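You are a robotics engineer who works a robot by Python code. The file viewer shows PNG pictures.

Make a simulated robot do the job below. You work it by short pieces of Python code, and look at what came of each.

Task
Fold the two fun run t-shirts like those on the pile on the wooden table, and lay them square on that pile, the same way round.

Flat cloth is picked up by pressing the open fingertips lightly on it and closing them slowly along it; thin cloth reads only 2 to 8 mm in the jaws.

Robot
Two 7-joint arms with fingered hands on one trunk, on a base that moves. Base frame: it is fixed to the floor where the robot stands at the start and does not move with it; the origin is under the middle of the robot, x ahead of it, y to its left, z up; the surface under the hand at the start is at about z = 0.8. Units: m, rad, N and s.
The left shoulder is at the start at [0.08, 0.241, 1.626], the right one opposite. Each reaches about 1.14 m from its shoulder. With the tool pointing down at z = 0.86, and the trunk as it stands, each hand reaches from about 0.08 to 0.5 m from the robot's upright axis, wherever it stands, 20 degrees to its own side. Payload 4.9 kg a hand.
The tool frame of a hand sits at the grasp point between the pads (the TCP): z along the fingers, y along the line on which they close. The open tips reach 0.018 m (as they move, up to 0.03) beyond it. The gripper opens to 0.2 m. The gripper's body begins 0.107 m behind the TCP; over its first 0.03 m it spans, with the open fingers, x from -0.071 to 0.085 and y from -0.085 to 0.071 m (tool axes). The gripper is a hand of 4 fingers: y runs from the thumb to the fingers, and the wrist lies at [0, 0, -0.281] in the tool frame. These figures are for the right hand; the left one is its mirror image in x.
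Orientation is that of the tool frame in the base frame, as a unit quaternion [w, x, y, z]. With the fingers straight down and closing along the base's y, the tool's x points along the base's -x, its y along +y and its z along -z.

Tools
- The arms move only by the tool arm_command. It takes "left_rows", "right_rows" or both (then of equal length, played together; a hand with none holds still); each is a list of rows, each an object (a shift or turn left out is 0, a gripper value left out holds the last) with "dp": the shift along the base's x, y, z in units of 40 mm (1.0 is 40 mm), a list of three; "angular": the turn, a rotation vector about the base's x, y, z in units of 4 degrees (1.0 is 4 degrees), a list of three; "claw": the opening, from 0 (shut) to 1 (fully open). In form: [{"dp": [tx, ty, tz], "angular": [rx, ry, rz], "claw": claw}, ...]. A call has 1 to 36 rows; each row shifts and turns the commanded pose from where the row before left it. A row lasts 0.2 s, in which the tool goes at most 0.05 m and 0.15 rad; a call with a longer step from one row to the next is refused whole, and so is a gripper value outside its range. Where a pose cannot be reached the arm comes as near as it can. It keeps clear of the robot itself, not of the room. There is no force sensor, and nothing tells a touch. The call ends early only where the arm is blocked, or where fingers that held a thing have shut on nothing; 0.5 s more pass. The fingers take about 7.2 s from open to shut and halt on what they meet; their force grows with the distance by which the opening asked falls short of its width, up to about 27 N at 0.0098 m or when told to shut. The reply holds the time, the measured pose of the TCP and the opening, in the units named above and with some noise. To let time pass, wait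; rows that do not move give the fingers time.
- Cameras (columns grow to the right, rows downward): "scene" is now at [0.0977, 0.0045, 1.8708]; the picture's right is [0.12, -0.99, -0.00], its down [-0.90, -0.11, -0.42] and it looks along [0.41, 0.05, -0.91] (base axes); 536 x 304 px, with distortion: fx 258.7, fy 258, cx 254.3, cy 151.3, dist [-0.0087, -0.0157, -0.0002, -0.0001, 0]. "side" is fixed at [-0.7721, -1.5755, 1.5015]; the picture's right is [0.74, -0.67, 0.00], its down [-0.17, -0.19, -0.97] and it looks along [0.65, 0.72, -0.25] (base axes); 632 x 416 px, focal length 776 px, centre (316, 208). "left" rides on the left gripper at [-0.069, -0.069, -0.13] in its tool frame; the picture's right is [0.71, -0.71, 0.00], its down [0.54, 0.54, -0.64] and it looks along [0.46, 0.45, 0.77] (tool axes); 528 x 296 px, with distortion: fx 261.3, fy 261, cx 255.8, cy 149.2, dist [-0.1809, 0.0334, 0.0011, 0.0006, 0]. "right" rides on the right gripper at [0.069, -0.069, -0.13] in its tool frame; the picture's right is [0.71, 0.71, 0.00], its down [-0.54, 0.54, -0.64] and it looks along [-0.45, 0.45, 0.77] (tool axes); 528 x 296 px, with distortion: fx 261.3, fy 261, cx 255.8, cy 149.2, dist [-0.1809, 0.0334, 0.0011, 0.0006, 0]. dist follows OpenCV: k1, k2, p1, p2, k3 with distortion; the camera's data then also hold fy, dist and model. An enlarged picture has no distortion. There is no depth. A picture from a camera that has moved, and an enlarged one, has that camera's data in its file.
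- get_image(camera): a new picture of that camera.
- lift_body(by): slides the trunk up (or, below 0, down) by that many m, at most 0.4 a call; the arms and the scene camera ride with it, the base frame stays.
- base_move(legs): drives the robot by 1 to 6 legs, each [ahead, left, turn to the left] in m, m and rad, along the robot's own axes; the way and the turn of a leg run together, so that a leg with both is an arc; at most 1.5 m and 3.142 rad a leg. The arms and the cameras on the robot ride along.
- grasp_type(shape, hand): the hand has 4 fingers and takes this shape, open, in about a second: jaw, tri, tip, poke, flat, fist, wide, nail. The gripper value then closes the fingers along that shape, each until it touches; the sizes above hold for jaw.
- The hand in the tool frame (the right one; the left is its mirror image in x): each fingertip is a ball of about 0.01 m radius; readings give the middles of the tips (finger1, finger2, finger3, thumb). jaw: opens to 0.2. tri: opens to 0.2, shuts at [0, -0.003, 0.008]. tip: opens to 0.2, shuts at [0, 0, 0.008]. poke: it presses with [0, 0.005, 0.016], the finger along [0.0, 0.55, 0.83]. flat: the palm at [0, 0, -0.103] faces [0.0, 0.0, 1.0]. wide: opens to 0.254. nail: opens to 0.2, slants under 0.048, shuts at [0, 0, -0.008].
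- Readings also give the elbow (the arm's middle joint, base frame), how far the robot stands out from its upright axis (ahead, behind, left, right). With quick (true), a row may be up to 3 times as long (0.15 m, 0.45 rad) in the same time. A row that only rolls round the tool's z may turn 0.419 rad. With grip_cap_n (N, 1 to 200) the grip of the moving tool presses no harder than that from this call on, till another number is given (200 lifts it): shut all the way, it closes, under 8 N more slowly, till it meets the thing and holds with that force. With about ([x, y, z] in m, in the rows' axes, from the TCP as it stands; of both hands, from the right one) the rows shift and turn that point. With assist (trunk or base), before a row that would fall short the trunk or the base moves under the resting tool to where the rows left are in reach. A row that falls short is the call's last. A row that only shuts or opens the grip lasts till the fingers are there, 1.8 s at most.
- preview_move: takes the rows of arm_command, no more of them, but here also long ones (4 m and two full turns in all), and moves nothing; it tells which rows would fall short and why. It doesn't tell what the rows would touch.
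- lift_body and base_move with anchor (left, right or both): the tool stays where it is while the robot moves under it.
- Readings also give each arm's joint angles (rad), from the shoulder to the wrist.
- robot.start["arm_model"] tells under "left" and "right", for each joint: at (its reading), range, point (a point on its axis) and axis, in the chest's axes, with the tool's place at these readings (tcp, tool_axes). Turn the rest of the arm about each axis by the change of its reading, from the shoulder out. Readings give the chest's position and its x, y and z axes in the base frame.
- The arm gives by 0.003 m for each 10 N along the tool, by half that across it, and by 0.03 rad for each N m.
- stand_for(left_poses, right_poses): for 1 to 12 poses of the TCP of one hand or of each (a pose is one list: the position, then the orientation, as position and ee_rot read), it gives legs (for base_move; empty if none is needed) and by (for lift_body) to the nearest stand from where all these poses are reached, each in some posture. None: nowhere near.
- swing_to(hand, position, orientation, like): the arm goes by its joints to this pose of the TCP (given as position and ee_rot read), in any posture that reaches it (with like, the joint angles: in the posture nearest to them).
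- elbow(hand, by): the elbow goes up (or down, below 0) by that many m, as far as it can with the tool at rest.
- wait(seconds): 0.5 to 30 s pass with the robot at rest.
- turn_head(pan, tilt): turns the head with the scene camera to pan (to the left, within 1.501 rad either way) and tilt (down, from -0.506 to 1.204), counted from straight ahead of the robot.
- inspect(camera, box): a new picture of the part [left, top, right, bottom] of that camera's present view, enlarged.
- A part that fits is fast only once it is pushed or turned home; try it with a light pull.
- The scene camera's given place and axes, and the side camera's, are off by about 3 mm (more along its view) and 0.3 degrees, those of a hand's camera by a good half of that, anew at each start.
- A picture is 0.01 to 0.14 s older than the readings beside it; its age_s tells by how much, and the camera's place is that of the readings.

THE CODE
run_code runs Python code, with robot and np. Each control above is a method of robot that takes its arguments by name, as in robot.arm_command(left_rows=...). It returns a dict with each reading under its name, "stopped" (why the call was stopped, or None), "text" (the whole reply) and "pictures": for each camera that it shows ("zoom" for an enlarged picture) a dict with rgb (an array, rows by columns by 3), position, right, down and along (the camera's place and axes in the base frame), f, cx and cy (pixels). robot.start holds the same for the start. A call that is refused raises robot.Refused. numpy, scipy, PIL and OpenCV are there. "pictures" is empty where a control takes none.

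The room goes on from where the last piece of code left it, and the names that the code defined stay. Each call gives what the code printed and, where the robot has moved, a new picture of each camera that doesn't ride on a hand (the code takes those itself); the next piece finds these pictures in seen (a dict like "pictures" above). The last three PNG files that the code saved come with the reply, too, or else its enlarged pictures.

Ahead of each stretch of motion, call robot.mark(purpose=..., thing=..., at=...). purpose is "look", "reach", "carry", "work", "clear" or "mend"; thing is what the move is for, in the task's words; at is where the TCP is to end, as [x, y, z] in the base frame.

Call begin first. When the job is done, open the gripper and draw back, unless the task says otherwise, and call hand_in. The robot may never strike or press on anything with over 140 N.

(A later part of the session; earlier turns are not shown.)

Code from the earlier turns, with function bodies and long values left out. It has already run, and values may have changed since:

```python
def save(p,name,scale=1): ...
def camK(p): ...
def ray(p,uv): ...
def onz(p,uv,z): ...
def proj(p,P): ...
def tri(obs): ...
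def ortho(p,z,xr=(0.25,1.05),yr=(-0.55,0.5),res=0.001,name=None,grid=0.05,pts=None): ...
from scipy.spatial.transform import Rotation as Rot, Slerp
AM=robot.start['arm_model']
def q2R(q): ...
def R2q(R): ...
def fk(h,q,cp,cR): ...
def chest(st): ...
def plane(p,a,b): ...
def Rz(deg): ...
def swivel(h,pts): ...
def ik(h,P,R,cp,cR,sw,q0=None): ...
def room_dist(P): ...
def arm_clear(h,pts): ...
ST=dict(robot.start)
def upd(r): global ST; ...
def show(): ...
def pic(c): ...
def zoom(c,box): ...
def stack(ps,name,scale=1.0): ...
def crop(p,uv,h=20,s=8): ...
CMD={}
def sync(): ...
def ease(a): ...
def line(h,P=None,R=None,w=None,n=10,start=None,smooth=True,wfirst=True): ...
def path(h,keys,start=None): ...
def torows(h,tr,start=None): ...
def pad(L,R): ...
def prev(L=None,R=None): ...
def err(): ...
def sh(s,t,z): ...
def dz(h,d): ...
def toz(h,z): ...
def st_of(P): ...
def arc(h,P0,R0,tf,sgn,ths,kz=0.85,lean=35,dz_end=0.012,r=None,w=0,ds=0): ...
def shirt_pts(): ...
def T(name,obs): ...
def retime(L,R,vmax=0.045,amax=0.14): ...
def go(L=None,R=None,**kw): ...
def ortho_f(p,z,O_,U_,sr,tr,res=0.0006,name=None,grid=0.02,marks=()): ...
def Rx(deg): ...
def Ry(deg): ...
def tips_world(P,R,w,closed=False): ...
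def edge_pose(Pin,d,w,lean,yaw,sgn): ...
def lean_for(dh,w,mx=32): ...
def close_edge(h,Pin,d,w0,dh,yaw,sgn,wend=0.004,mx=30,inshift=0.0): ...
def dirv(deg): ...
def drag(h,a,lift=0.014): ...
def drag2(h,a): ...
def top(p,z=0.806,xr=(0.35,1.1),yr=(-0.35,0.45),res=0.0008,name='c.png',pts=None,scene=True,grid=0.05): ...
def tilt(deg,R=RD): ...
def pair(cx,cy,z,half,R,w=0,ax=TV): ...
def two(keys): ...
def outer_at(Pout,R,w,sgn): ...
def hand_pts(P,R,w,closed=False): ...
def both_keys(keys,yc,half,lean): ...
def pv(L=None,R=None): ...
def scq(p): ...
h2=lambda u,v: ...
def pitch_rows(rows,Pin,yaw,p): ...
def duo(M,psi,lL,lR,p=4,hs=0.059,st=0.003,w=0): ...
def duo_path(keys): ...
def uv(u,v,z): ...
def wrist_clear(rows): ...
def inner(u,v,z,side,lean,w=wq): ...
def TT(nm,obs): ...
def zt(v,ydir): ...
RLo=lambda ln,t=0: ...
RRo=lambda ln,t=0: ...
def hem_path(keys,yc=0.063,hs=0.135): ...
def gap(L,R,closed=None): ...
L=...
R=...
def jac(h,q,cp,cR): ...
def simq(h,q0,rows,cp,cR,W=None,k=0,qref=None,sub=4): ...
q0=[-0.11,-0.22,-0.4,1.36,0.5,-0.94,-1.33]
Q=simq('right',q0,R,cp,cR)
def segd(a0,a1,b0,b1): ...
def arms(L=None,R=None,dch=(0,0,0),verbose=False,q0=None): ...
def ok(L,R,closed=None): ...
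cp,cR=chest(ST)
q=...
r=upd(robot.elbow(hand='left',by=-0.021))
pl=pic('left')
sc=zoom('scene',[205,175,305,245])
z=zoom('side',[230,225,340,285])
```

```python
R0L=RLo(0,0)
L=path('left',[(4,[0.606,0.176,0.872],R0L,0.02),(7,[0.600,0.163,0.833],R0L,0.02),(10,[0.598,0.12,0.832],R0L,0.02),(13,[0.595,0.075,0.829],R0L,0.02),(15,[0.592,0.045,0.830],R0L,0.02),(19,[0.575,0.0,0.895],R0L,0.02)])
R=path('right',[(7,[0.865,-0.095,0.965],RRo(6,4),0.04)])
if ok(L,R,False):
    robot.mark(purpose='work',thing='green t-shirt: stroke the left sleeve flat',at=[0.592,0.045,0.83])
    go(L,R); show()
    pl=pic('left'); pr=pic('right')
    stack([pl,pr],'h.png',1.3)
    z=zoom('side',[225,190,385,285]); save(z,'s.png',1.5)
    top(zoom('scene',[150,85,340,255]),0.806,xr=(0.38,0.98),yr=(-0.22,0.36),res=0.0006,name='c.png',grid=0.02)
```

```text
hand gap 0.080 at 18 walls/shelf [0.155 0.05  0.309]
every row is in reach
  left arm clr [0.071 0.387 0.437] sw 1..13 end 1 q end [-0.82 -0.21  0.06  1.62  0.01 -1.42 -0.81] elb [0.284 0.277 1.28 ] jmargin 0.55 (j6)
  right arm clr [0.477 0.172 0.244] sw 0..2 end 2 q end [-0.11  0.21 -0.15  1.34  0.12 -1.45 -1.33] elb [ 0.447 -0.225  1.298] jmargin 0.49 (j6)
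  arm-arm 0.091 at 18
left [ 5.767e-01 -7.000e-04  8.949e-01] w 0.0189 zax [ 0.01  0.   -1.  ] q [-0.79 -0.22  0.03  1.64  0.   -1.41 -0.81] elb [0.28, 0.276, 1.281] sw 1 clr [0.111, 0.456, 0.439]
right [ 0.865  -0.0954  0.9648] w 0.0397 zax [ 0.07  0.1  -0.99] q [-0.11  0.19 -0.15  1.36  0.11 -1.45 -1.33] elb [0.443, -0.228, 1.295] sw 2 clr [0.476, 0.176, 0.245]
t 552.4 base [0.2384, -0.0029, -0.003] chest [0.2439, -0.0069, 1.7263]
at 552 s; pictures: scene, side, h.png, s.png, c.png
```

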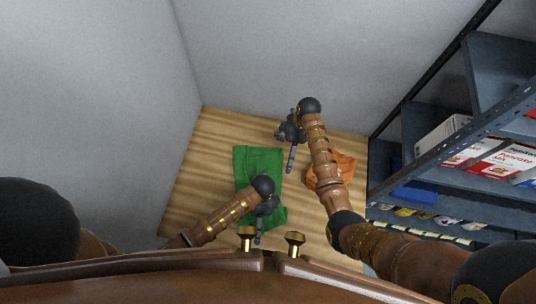

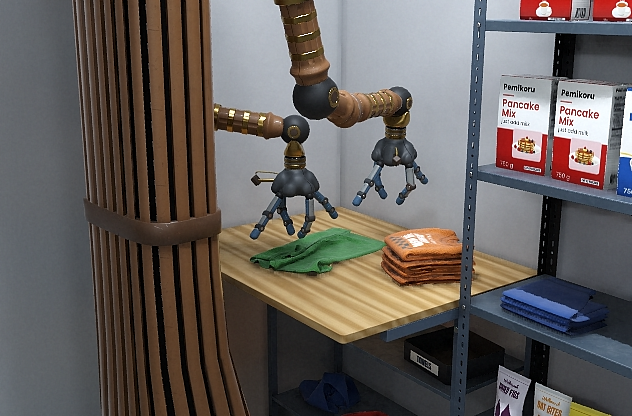

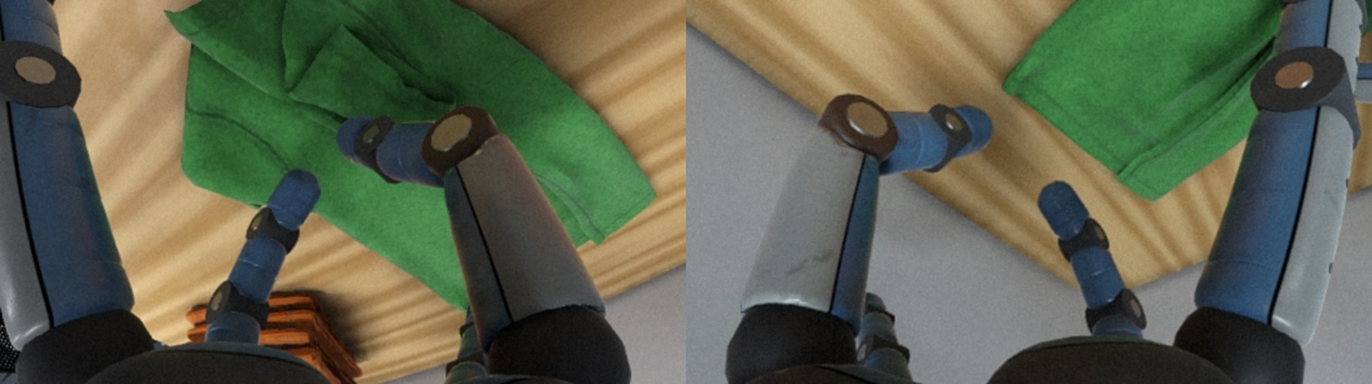

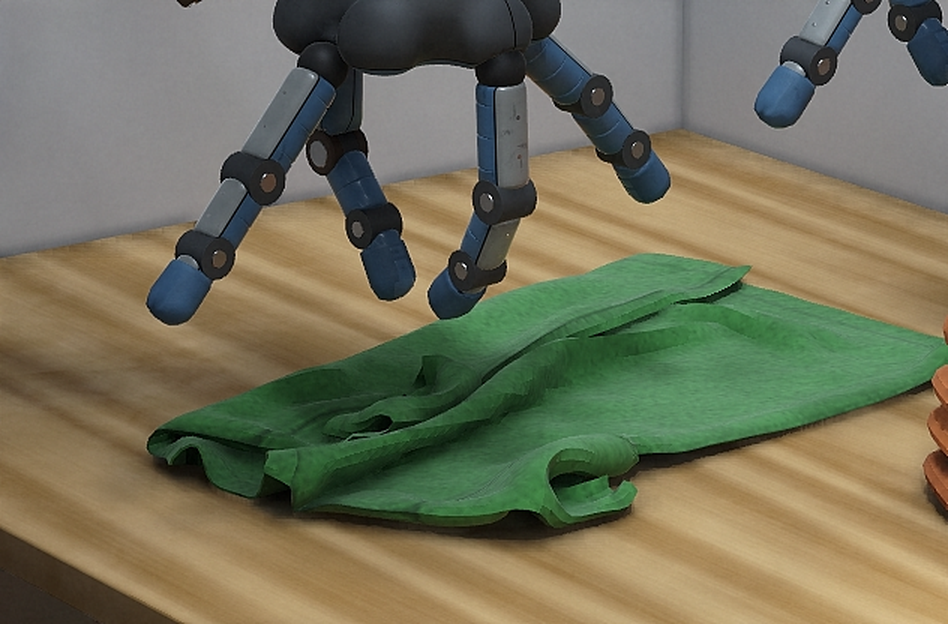

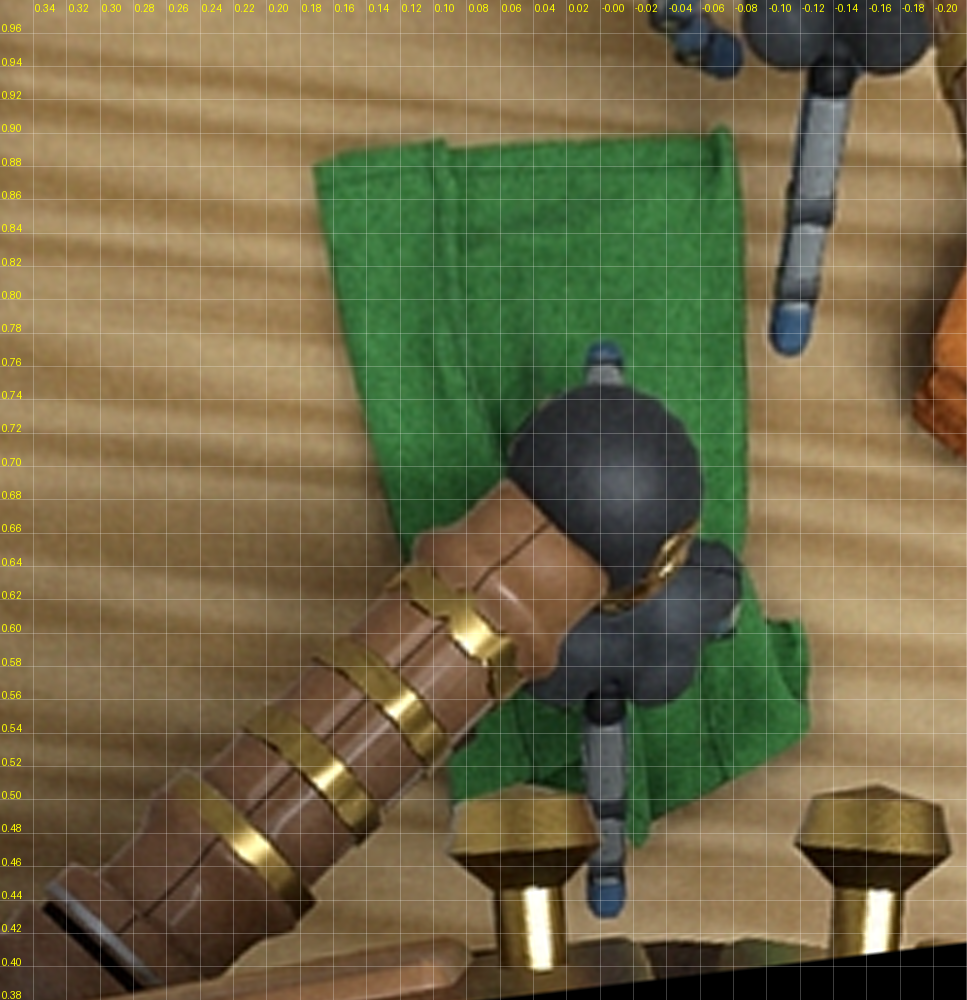

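```python
top(pl,0.812,xr=(0.44,0.92),yr=(-0.14,0.22),res=0.0004,name='a.png',scene=False,grid=0.02)
zl=zoom('left',[110,0,400,160]); save(zl,'h.png',2)
z=zoom('side',[240,230,340,285]); save(z,'s.png',1.8)
```

```text
at 552 s; pictures: a.png, h.png, s.png
```

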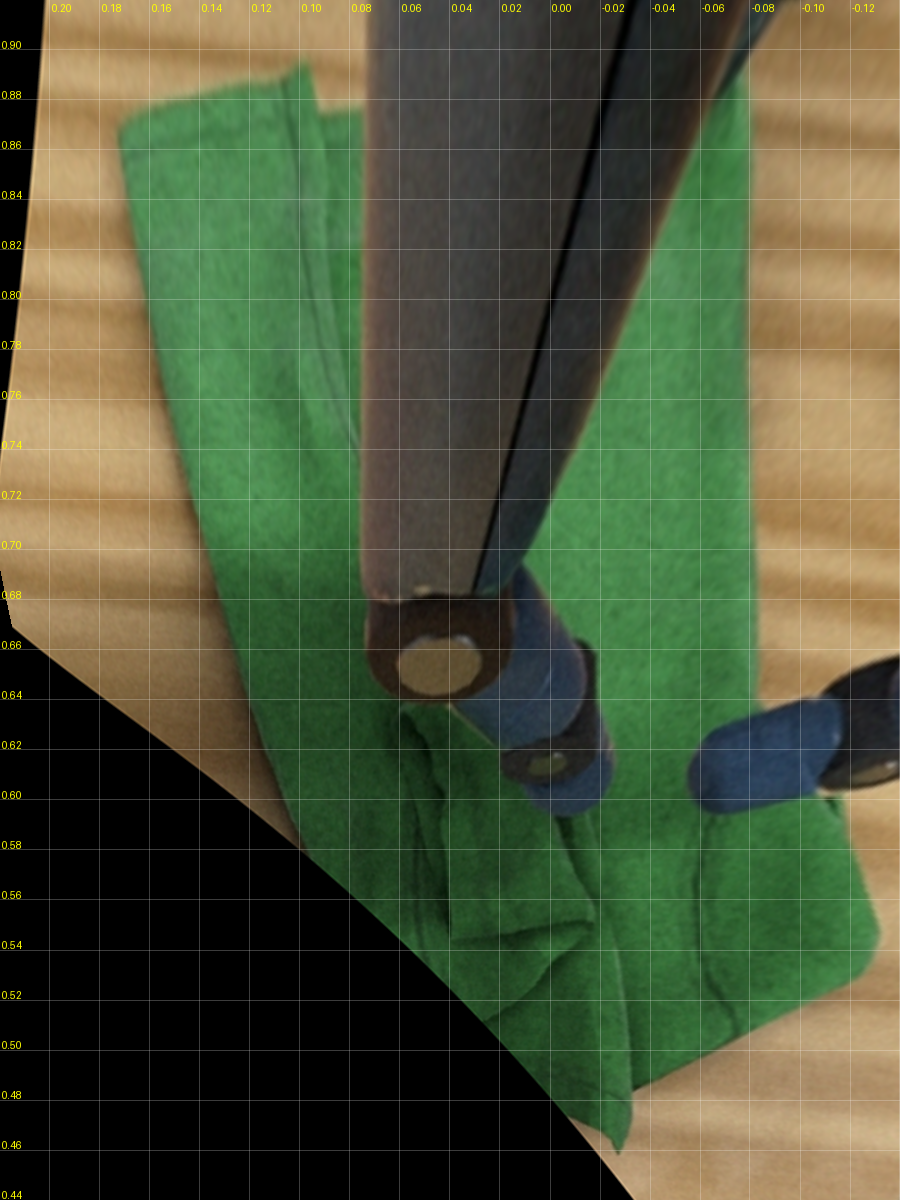

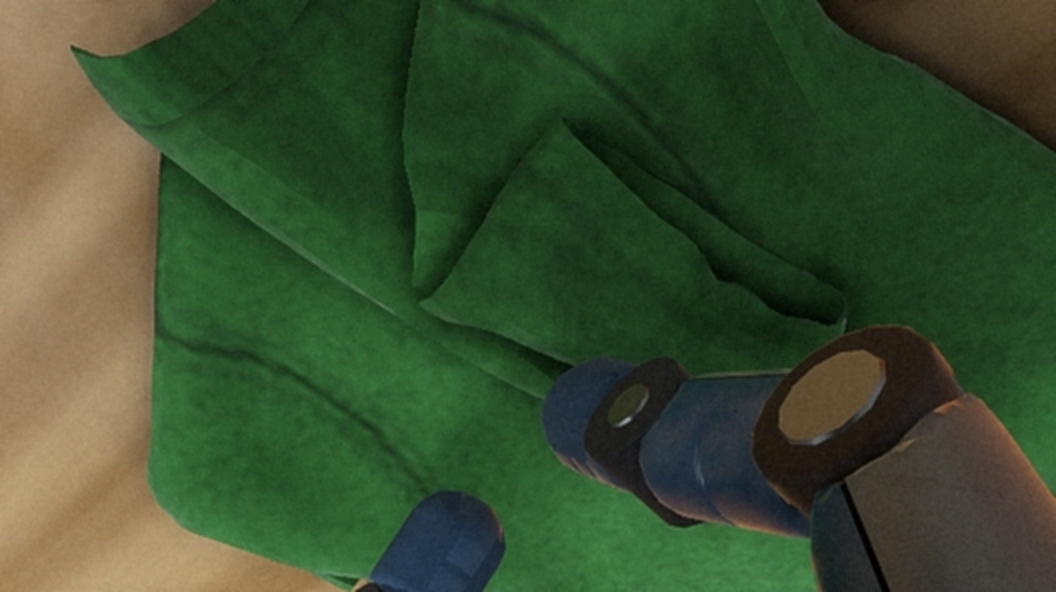

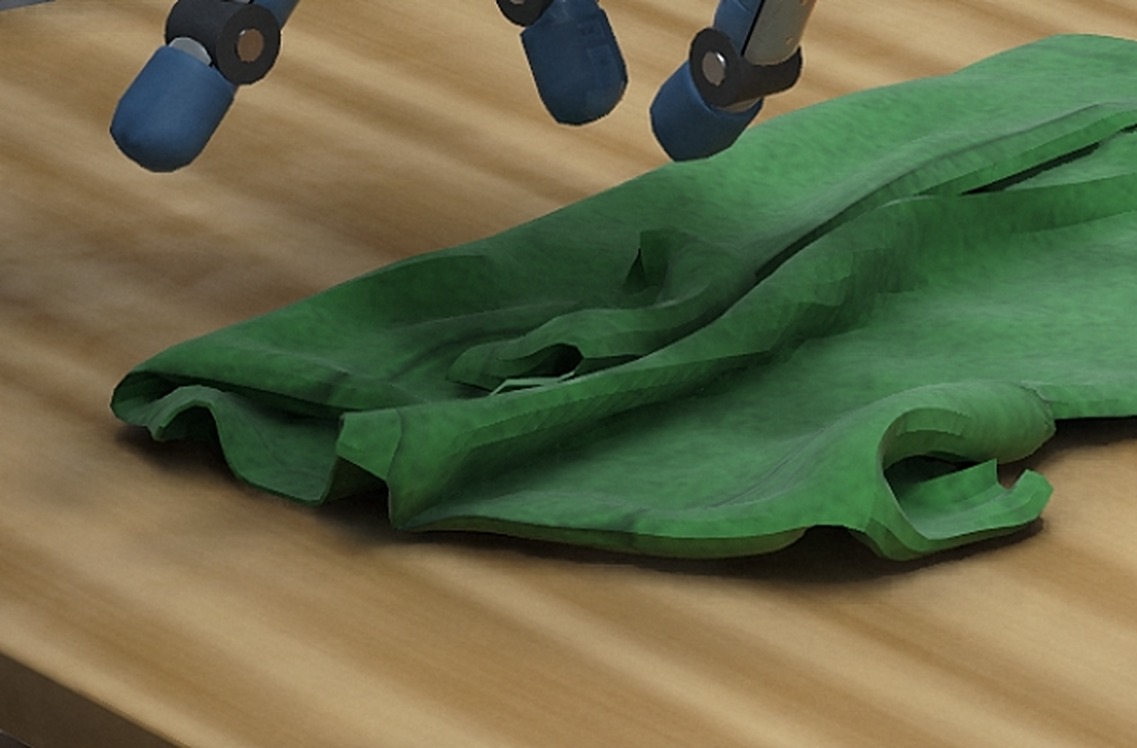

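```python
Ra=Rz(8)*R0L; Rb=Rz(-5)*R0L
L=path('left',[(3,[0.562,0.062,0.868],Ra,0.014),(6,[0.558,0.070,0.8235],Ra,0.014)])
L+= [L[-1]]
L+=line('left',[0.568,0.139,0.8235],Rb,0.014,n=8,start=L[-1])
if ok(L,None,False):
    robot.mark(purpose='mend',thing='green t-shirt: draw the left side back out',at=[0.568,0.139,0.8235])
    go(L,None); show()
    pl=pic('left'); save(pl,'h.png',2)
    z=zoom('side',[225,190,385,285]); save(z,'s.png',1.5)
    top(zoom('scene',[150,85,340,255]),0.806,xr=(0.38,0.98),yr=(-0.22,0.36),res=0.0006,name='c.png',grid=0.02)
```

```text
hand gap 0.098 at 0 walls/shelf [0.22  0.05  0.317]
every row is in reach
  left arm clr [0.072 0.456 0.453] sw 1..11 end 11 q end [-0.76 -0.34  0.23  1.53  0.08 -1.2  -1.14] elb [0.244 0.319 1.291] jmargin 0.61 (j6)
  right arm clr [0.477 0.172 0.243] sw 2..2 end 2 q end [-0.11  0.2  -0.15  1.34  0.12 -1.45 -1.33] elb [ 0.447 -0.226  1.298] jmargin 0.56 (j6)
  arm-arm 0.107 at 0
left [0.5687 0.1388 0.8232] w 0.0144 zax [ 0. -0. -1.] q [-0.78 -0.35  0.23  1.54  0.08 -1.2  -1.12] elb [0.245, 0.322, 1.292] sw 12 clr [0.067, 0.476, 0.577]
right [ 0.865  -0.0949  0.9648] w 0.0397 zax [ 0.07  0.1  -0.99] q [-0.11  0.19 -0.15  1.36  0.11 -1.45 -1.33] elb [0.444, -0.228, 1.295] sw 2 clr [0.475, 0.176, 0.246]
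t 555.7 base [0.2384, -0.0029, -0.003] chest [0.2436, -0.0061, 1.7261]
at 556 s; pictures: scene, side, h.png, s.png, c.png
```

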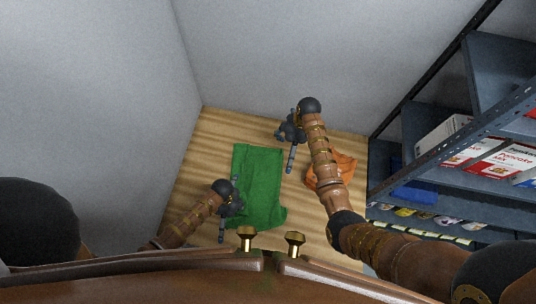

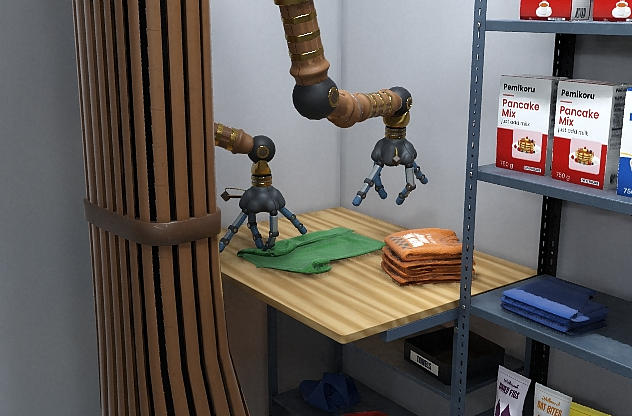

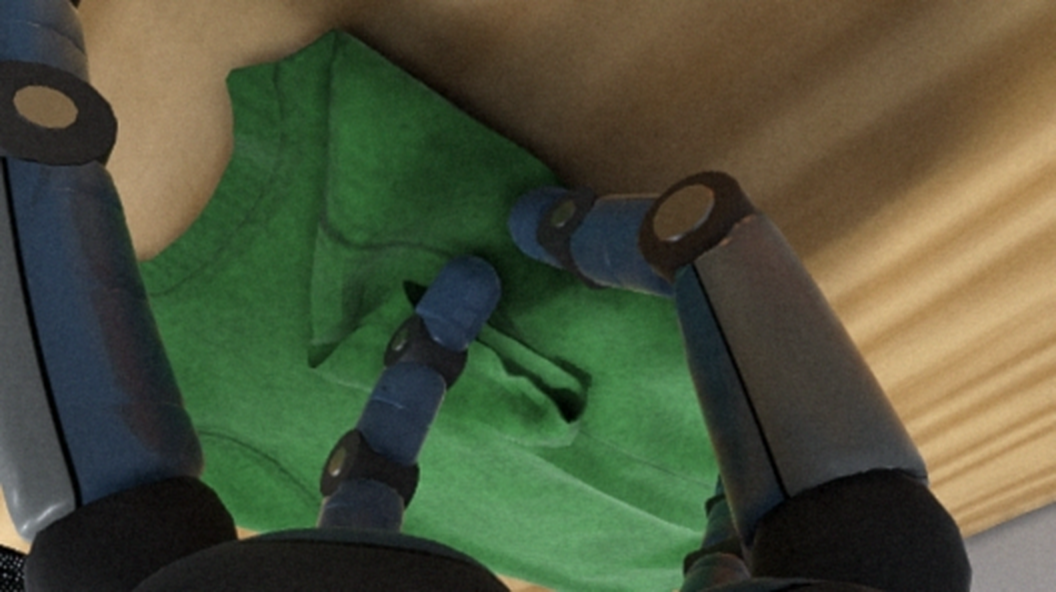

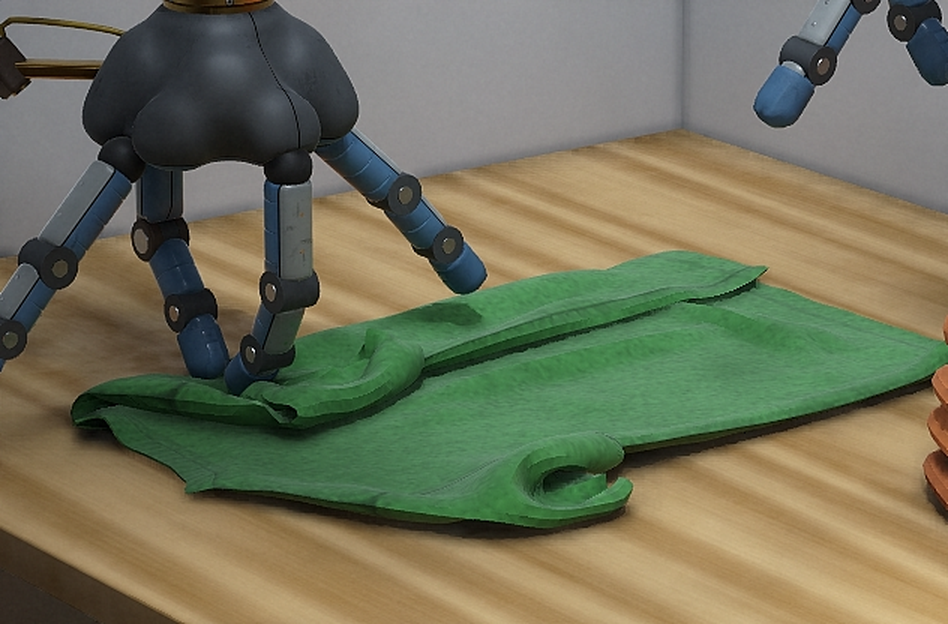

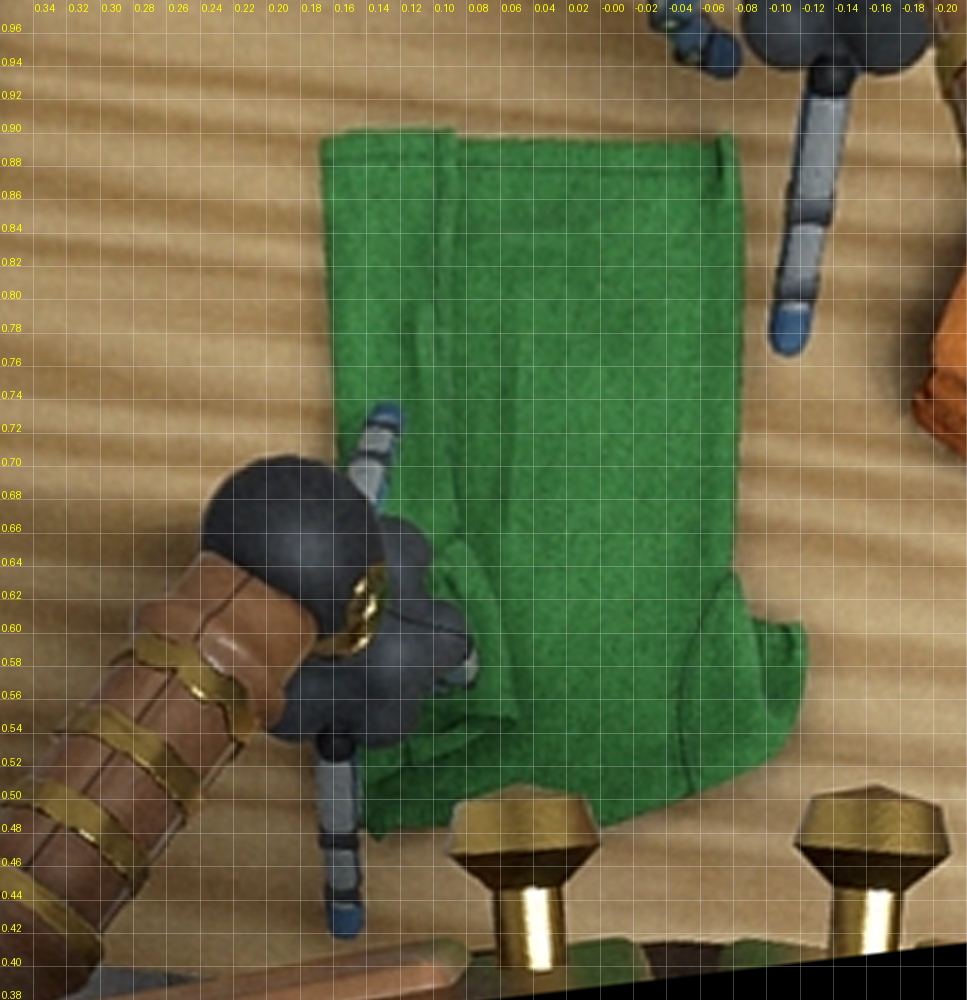

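```python
Pt=tips_world(*CMD['left'])[3]; print(Pt)
L=[]
for i in range(1,4):
    a=ease(i/3); P,Rr=edge_pose(Pt,None,0.014,-np.degrees(np.arcsin(0.007*a/0.034)),-185+21*a,1); L.append([P,Rr,0.014])
wE=0.125; n=int(np.ceil((wE-0.014)/0.0055))
for i in range(1,n+1):
    w=min(wE,0.014+0.0055*i); dh=np.interp(w,[0.014,0.05,0.085,0.125],[0.007,0.006,0.002,0.001])
    P,Rr=edge_pose(Pt,None,w,-np.degrees(np.arcsin(dh/(w+0.02))),-164,1); L.append([P,Rr,wE])
    if i%5==1: print(round(w,3),tips_world(P,Rr,w)[2:].round(4).tolist())
L+=[L[-1]]
if ok(L,None,False):
    robot.mark(purpose='work',thing='green t-shirt: roll the left sleeve end out flat',at=list(np.round(L[-1][0],3)))
    go(L,None); show(); print(ST['left_fingertips'])
    pl=pic('left'); save(pl,'h.png',2)
    z=zoom('side',[225,190,385,285]); save(z,'s.png',1.5)
    top(zoom('scene',[150,85,340,255]),0.806,xr=(0.38,0.98),yr=(-0.22,0.36),res=0.0006,name='c.png',grid=0.02)
```

```text
[0.56948165 0.15593531 0.8155    ]
0.019 [[0.5802, 0.1185, 0.8223], [0.5695, 0.1559, 0.8155]]
0.047 [[0.5879, 0.0918, 0.8216], [0.5695, 0.1559, 0.8155]]
0.074 [[0.5955, 0.0651, 0.8187], [0.5695, 0.1559, 0.8155]]
0.102 [[0.6031, 0.0387, 0.8171], [0.5695, 0.1559, 0.8155]]
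0.125 [[0.6094, 0.0166, 0.8165], [0.5695, 0.1559, 0.8155]]
hand gap 0.147 at 23 walls/shelf [0.191 0.05  0.317]
every row is in reach
  left arm clr [0.066 0.446 0.522] sw 4..15 end 4 q end [-0.69 -0.24  0.13  1.47  0.04 -1.22 -0.74] elb [0.269 0.284 1.282] jmargin 0.75 (j2)
  right arm clr [0.477 0.172 0.244] sw 2..2 end 2 q end [-0.11  0.2  -0.15  1.34  0.12 -1.45 -1.33] elb [ 0.447 -0.225  1.297] jmargin 0.56 (j6)
  arm-arm 0.195 at 23
left [0.5903 0.0857 0.8237] w 0.1251 zax [ 0.01 -0.01 -1.  ] q [-0.68 -0.26  0.12  1.48  0.03 -1.22 -0.74] elb [0.266, 0.284, 1.283] sw 4 clr [0.103, 0.452, 0.524]
right [ 0.8651 -0.0952  0.9649] w 0.0397 zax [ 0.07  0.1  -0.99] q [-0.11  0.19 -0.15  1.36  0.11 -1.45 -1.33] elb [0.444, -0.228, 1.295] sw 2 clr [0.476, 0.176, 0.245]
t 561.1 base [0.2384, -0.0029, -0.003] chest [0.2438, -0.0065, 1.7261]
[[-0.1464, -0.0003, -0.0133], [0.0003, 0.0719, 0.0079], [0.1455, 0.0, -0.0133], [0.0002, -0.0729, 0.0086]]
at 561 s; pictures: scene, side, h.png, s.png, c.png
```

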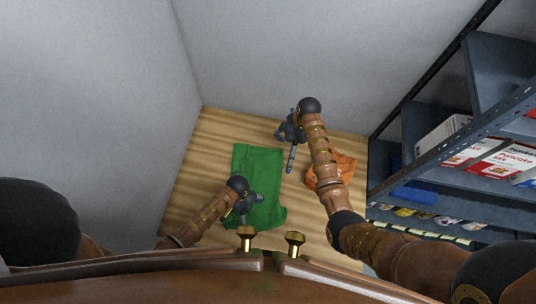

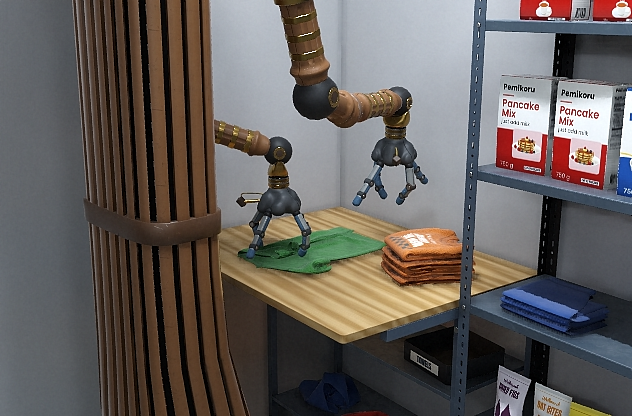

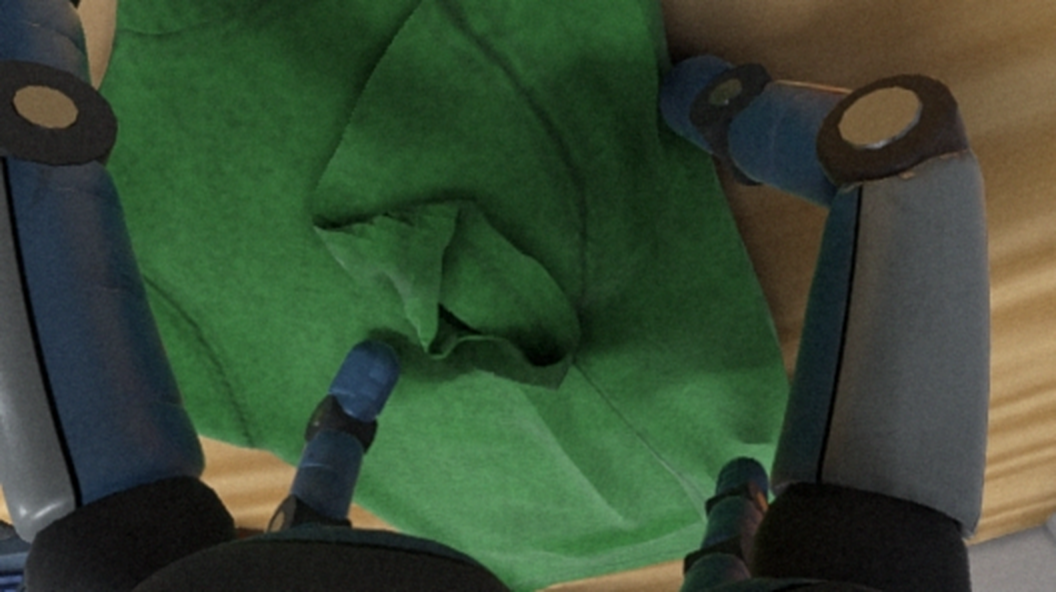

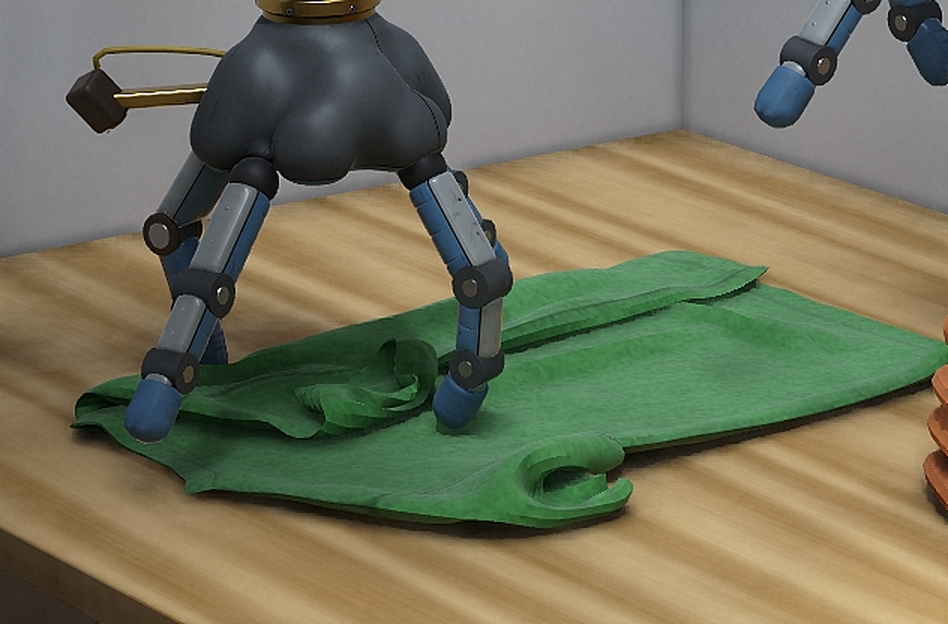

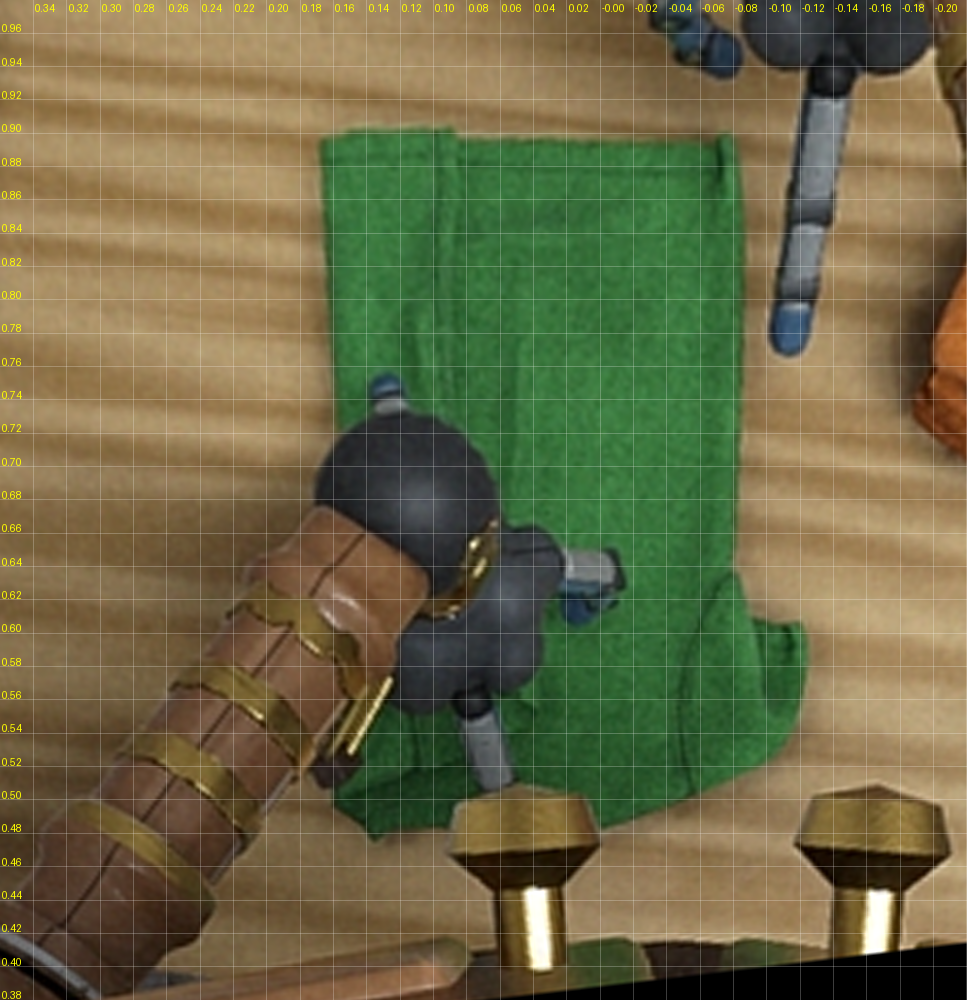

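```python
zl=zoom('left',[130,70,330,220]); save(zl,'h.png',2)
top(pl,0.815,xr=(0.48,0.70),yr=(-0.02,0.18),res=0.00025,name='a.png',scene=False,grid=0.02)
z=zoom('side',[255,230,320,275]); save(z,'s.png',1.6)
```

```text
at 561 s; pictures: h.png, a.png, s.png
```

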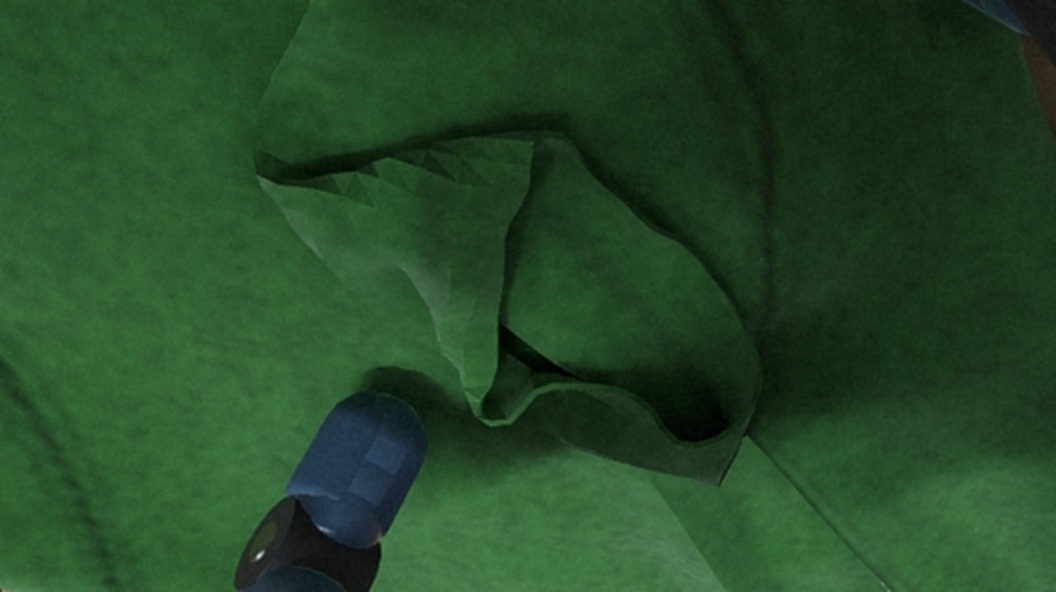

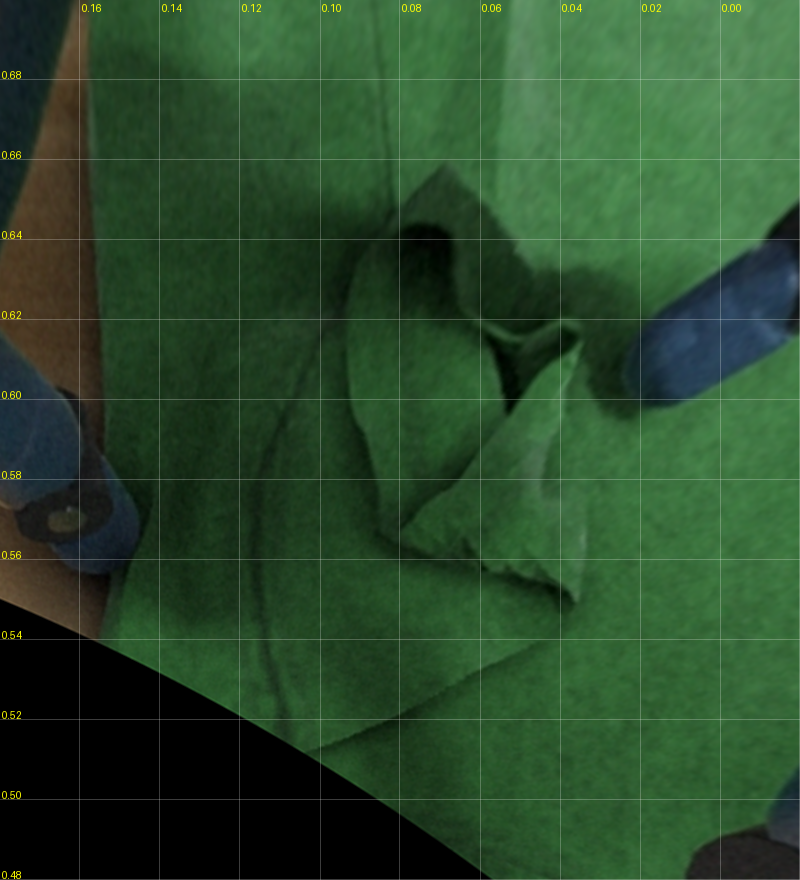

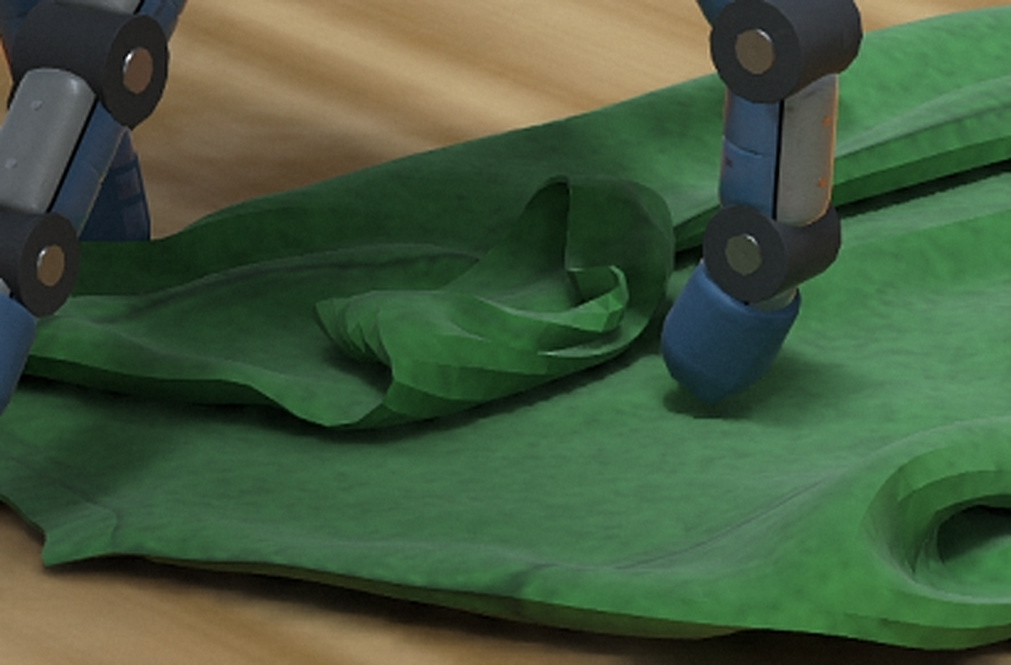

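```python
print(z['rgb'].shape, zl['rgb'].shape)
s=1.6
for nm,a,b in[('corner',(560,130),(318,303)),('foldtop',(260,172),(392,375)),('rimpk',(490,420),(622,285)),('under',(752,420),(563,180))]:
    try: print(nm,tri([zl,z],[(a[0]/2,a[1]/2),(b[0]/s,b[1]/s)]))
    except Exception as e: print(e)
```

```text
(416, 632, 3) (296, 528, 3)
tri() takes 1 positional argument but 2 were given
tri() takes 1 positional argument but 2 were given
tri() takes 1 positional argument but 2 were given
tri() takes 1 positional argument but 2 were given
at 561 s; pictures: none, as the robot has not moved
```

```python
for nm,a,b in[('corner',(560,130),(318,303)),('foldtop',(260,172),(392,375)),('rimpk',(490,420),(622,285)),('under',(752,420),(563,180))]:
    P,e=tri([(zl,(a[0]/2,a[1]/2)),(z,(b[0]/s,b[1]/s))]); print(nm,P.round(4),np.round(e,4))
```

```text
corner [0.5666 0.086  0.8212] [0.0023 0.0023]
foldtop [0.5488 0.0406 0.8217] [0.0014 0.0014]
rimpk [0.61   0.0437 0.8262] [0.0008 0.0008]
under [0.6317 0.0886 0.8312] [0.0027 0.0027]
at 561 s; pictures: none, as the robot has not moved
```

```python
d=np.array([-0.5,0.866,0]); Pin=np.array([0.5775,0.0616,0.8225]); w0=0.026; dh=0.0045
P0,R0=edge_pose(Pin,d,w0,lean_for(dh,w0),-150,-1)
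print(tips_world(P0,R0,w0).round(4))
L=path('left',[(3,CMD['left'][0]+[0,0,0.035],None,0.125),(16,P0+[0,0,0.04],R0,w0),(20,P0+[0,0,0.02],R0,w0),(23,P0,R0,w0)])
for r_ in L[2:]: r_[2]=w0
L+=[L[-1]]
C=close_edge('left',Pin,d,w0,dh,-150,-1,mx=12)
if ok(L+C,None,False):
    robot.mark(purpose='reach',thing='green t-shirt: tip corner of the left sleeve',at=list(np.round(P0,3)))
    go(L+C,None); show(); print(ST['left_fingertips'])
    pl=pic('left'); save(pl,'h.png',2)
    z=zoom('side',[240,215,340,285]); save(z,'s.png',1.5)
```

```text
[[0.6915 0.1562 0.8411]
 [0.4386 0.0102 0.8411]
 [0.5775 0.0616 0.8225]
 [0.5546 0.1012 0.818 ]]
hand gap 0.138 at 1 walls/shelf [0.248 0.05  0.317]
every row is in reach
  left arm clr [0.085 0.446 0.522] sw 3..4 end 4 q end [-0.61 -0.35  0.08  1.55  0.14 -1.04 -0.56] elb [0.226 0.306 1.292] jmargin 0.70 (j6)
  right arm clr [0.477 0.172 0.244] sw 2..2 end 2 q end [-0.11  0.2  -0.15  1.34  0.12 -1.45 -1.33] elb [ 0.447 -0.226  1.297] jmargin 0.56 (j6)
  arm-arm 0.178 at 2
left [0.5717 0.0724 0.8284] w 0.0 zax [ 0.09 -0.16 -0.98] q [-0.64 -0.36  0.08  1.56  0.13 -1.04 -0.54] elb [0.226, 0.308, 1.293] sw 4 clr [0.083, 0.496, 0.56]
right [ 0.8651 -0.0951  0.9649] w 0.0397 zax [ 0.07  0.1  -0.99] q [-0.11  0.19 -0.15  1.36  0.11 -1.45 -1.33] elb [0.444, -0.228, 1.295] sw 2 clr [0.476, 0.176, 0.245]
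t 567.8 base [0.2384, -0.0029, -0.003] chest [0.2435, -0.0064, 1.7256]
[[-0.1354, 0.0002, -0.0048], [0.0013, 0.0068, 0.0124], [0.1347, 0.0001, -0.0045], [-0.0009, -0.0101, 0.0108]]
at 568 s; pictures: scene, side, h.png, s.png
```

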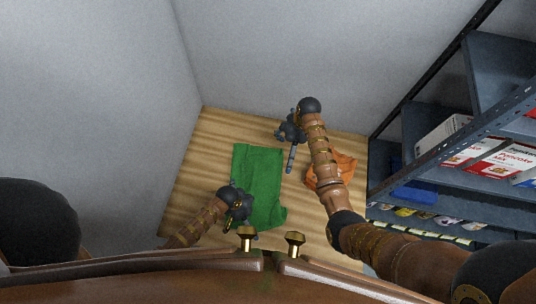

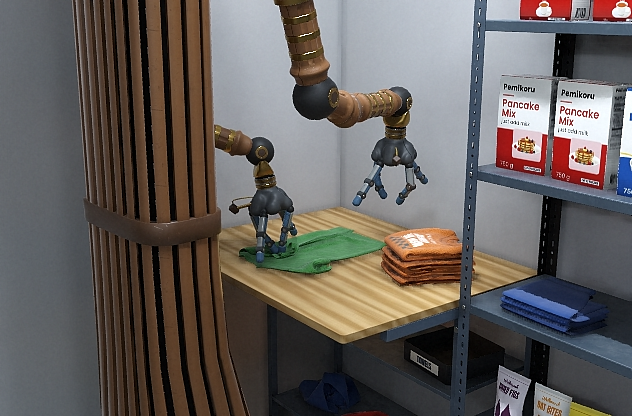

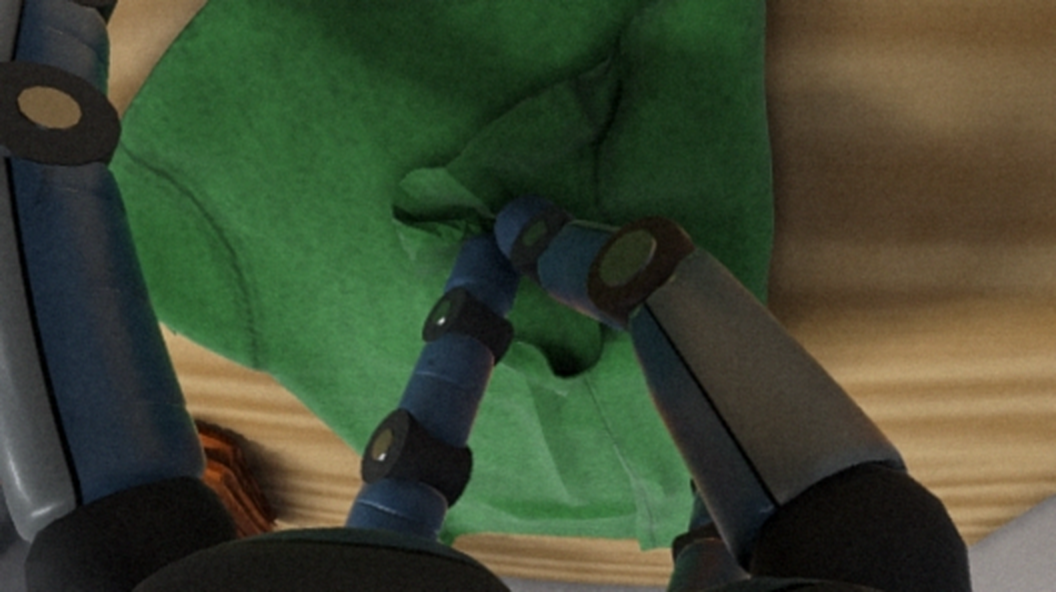

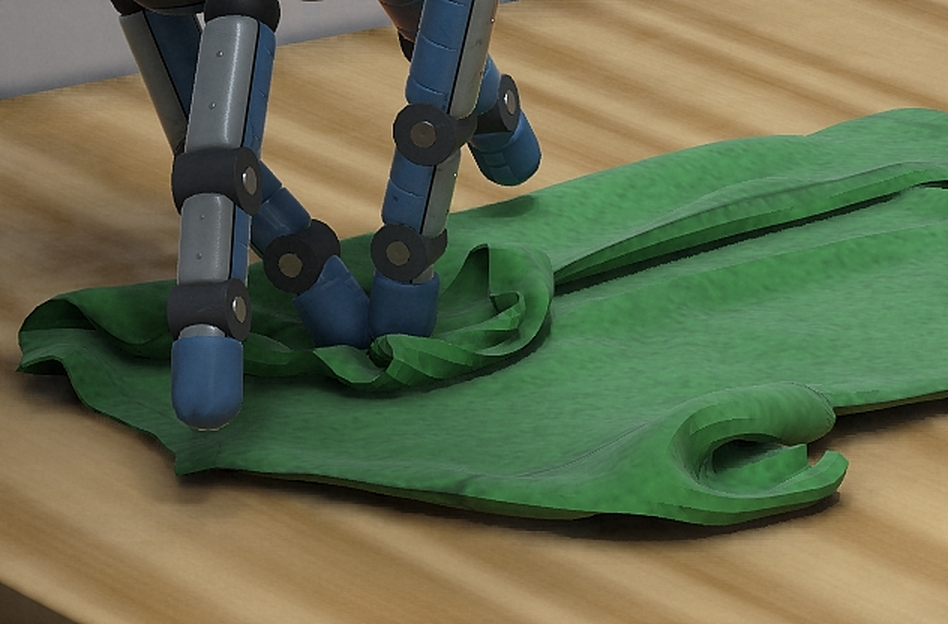

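```python
L=line('left',CMD['left'][0]+[0.0,-0.012,0.026],None,0,n=4)
if ok(L,None,False):
    robot.mark(purpose='work',thing='green t-shirt: lay the left sleeve out straight',at=[0.566,0.008,0.838])
    go(L,None); print(ST['left_fingertips'])
    pl=pic('left'); save(pl,'h.png',2)
    z=zoom('side',[240,215,340,285]); save(z,'s.png',1.5)
```

```text
hand gap 0.157 at 3 walls/shelf [0.259 0.05  0.317]
every row is in reach
  left arm clr [0.082 0.492 0.548] sw 3..4 end 3 q end [-0.64 -0.37  0.07  1.63  0.12 -1.1  -0.52] elb [0.222 0.311 1.293] jmargin 0.79 (j2)
  right arm clr [0.477 0.172 0.244] sw 2..2 end 2 q end [-0.11  0.2  -0.15  1.34  0.12 -1.45 -1.33] elb [ 0.447 -0.225  1.297] jmargin 0.56 (j6)
  arm-arm 0.211 at 3
[[-0.1159, 0.0001, 0.0063], [0.0013, 0.0068, 0.0124], [0.1154, 0.0006, 0.0062], [-0.0009, -0.0101, 0.0108]]
at 570 s; pictures: scene, side, h.png, s.png
```

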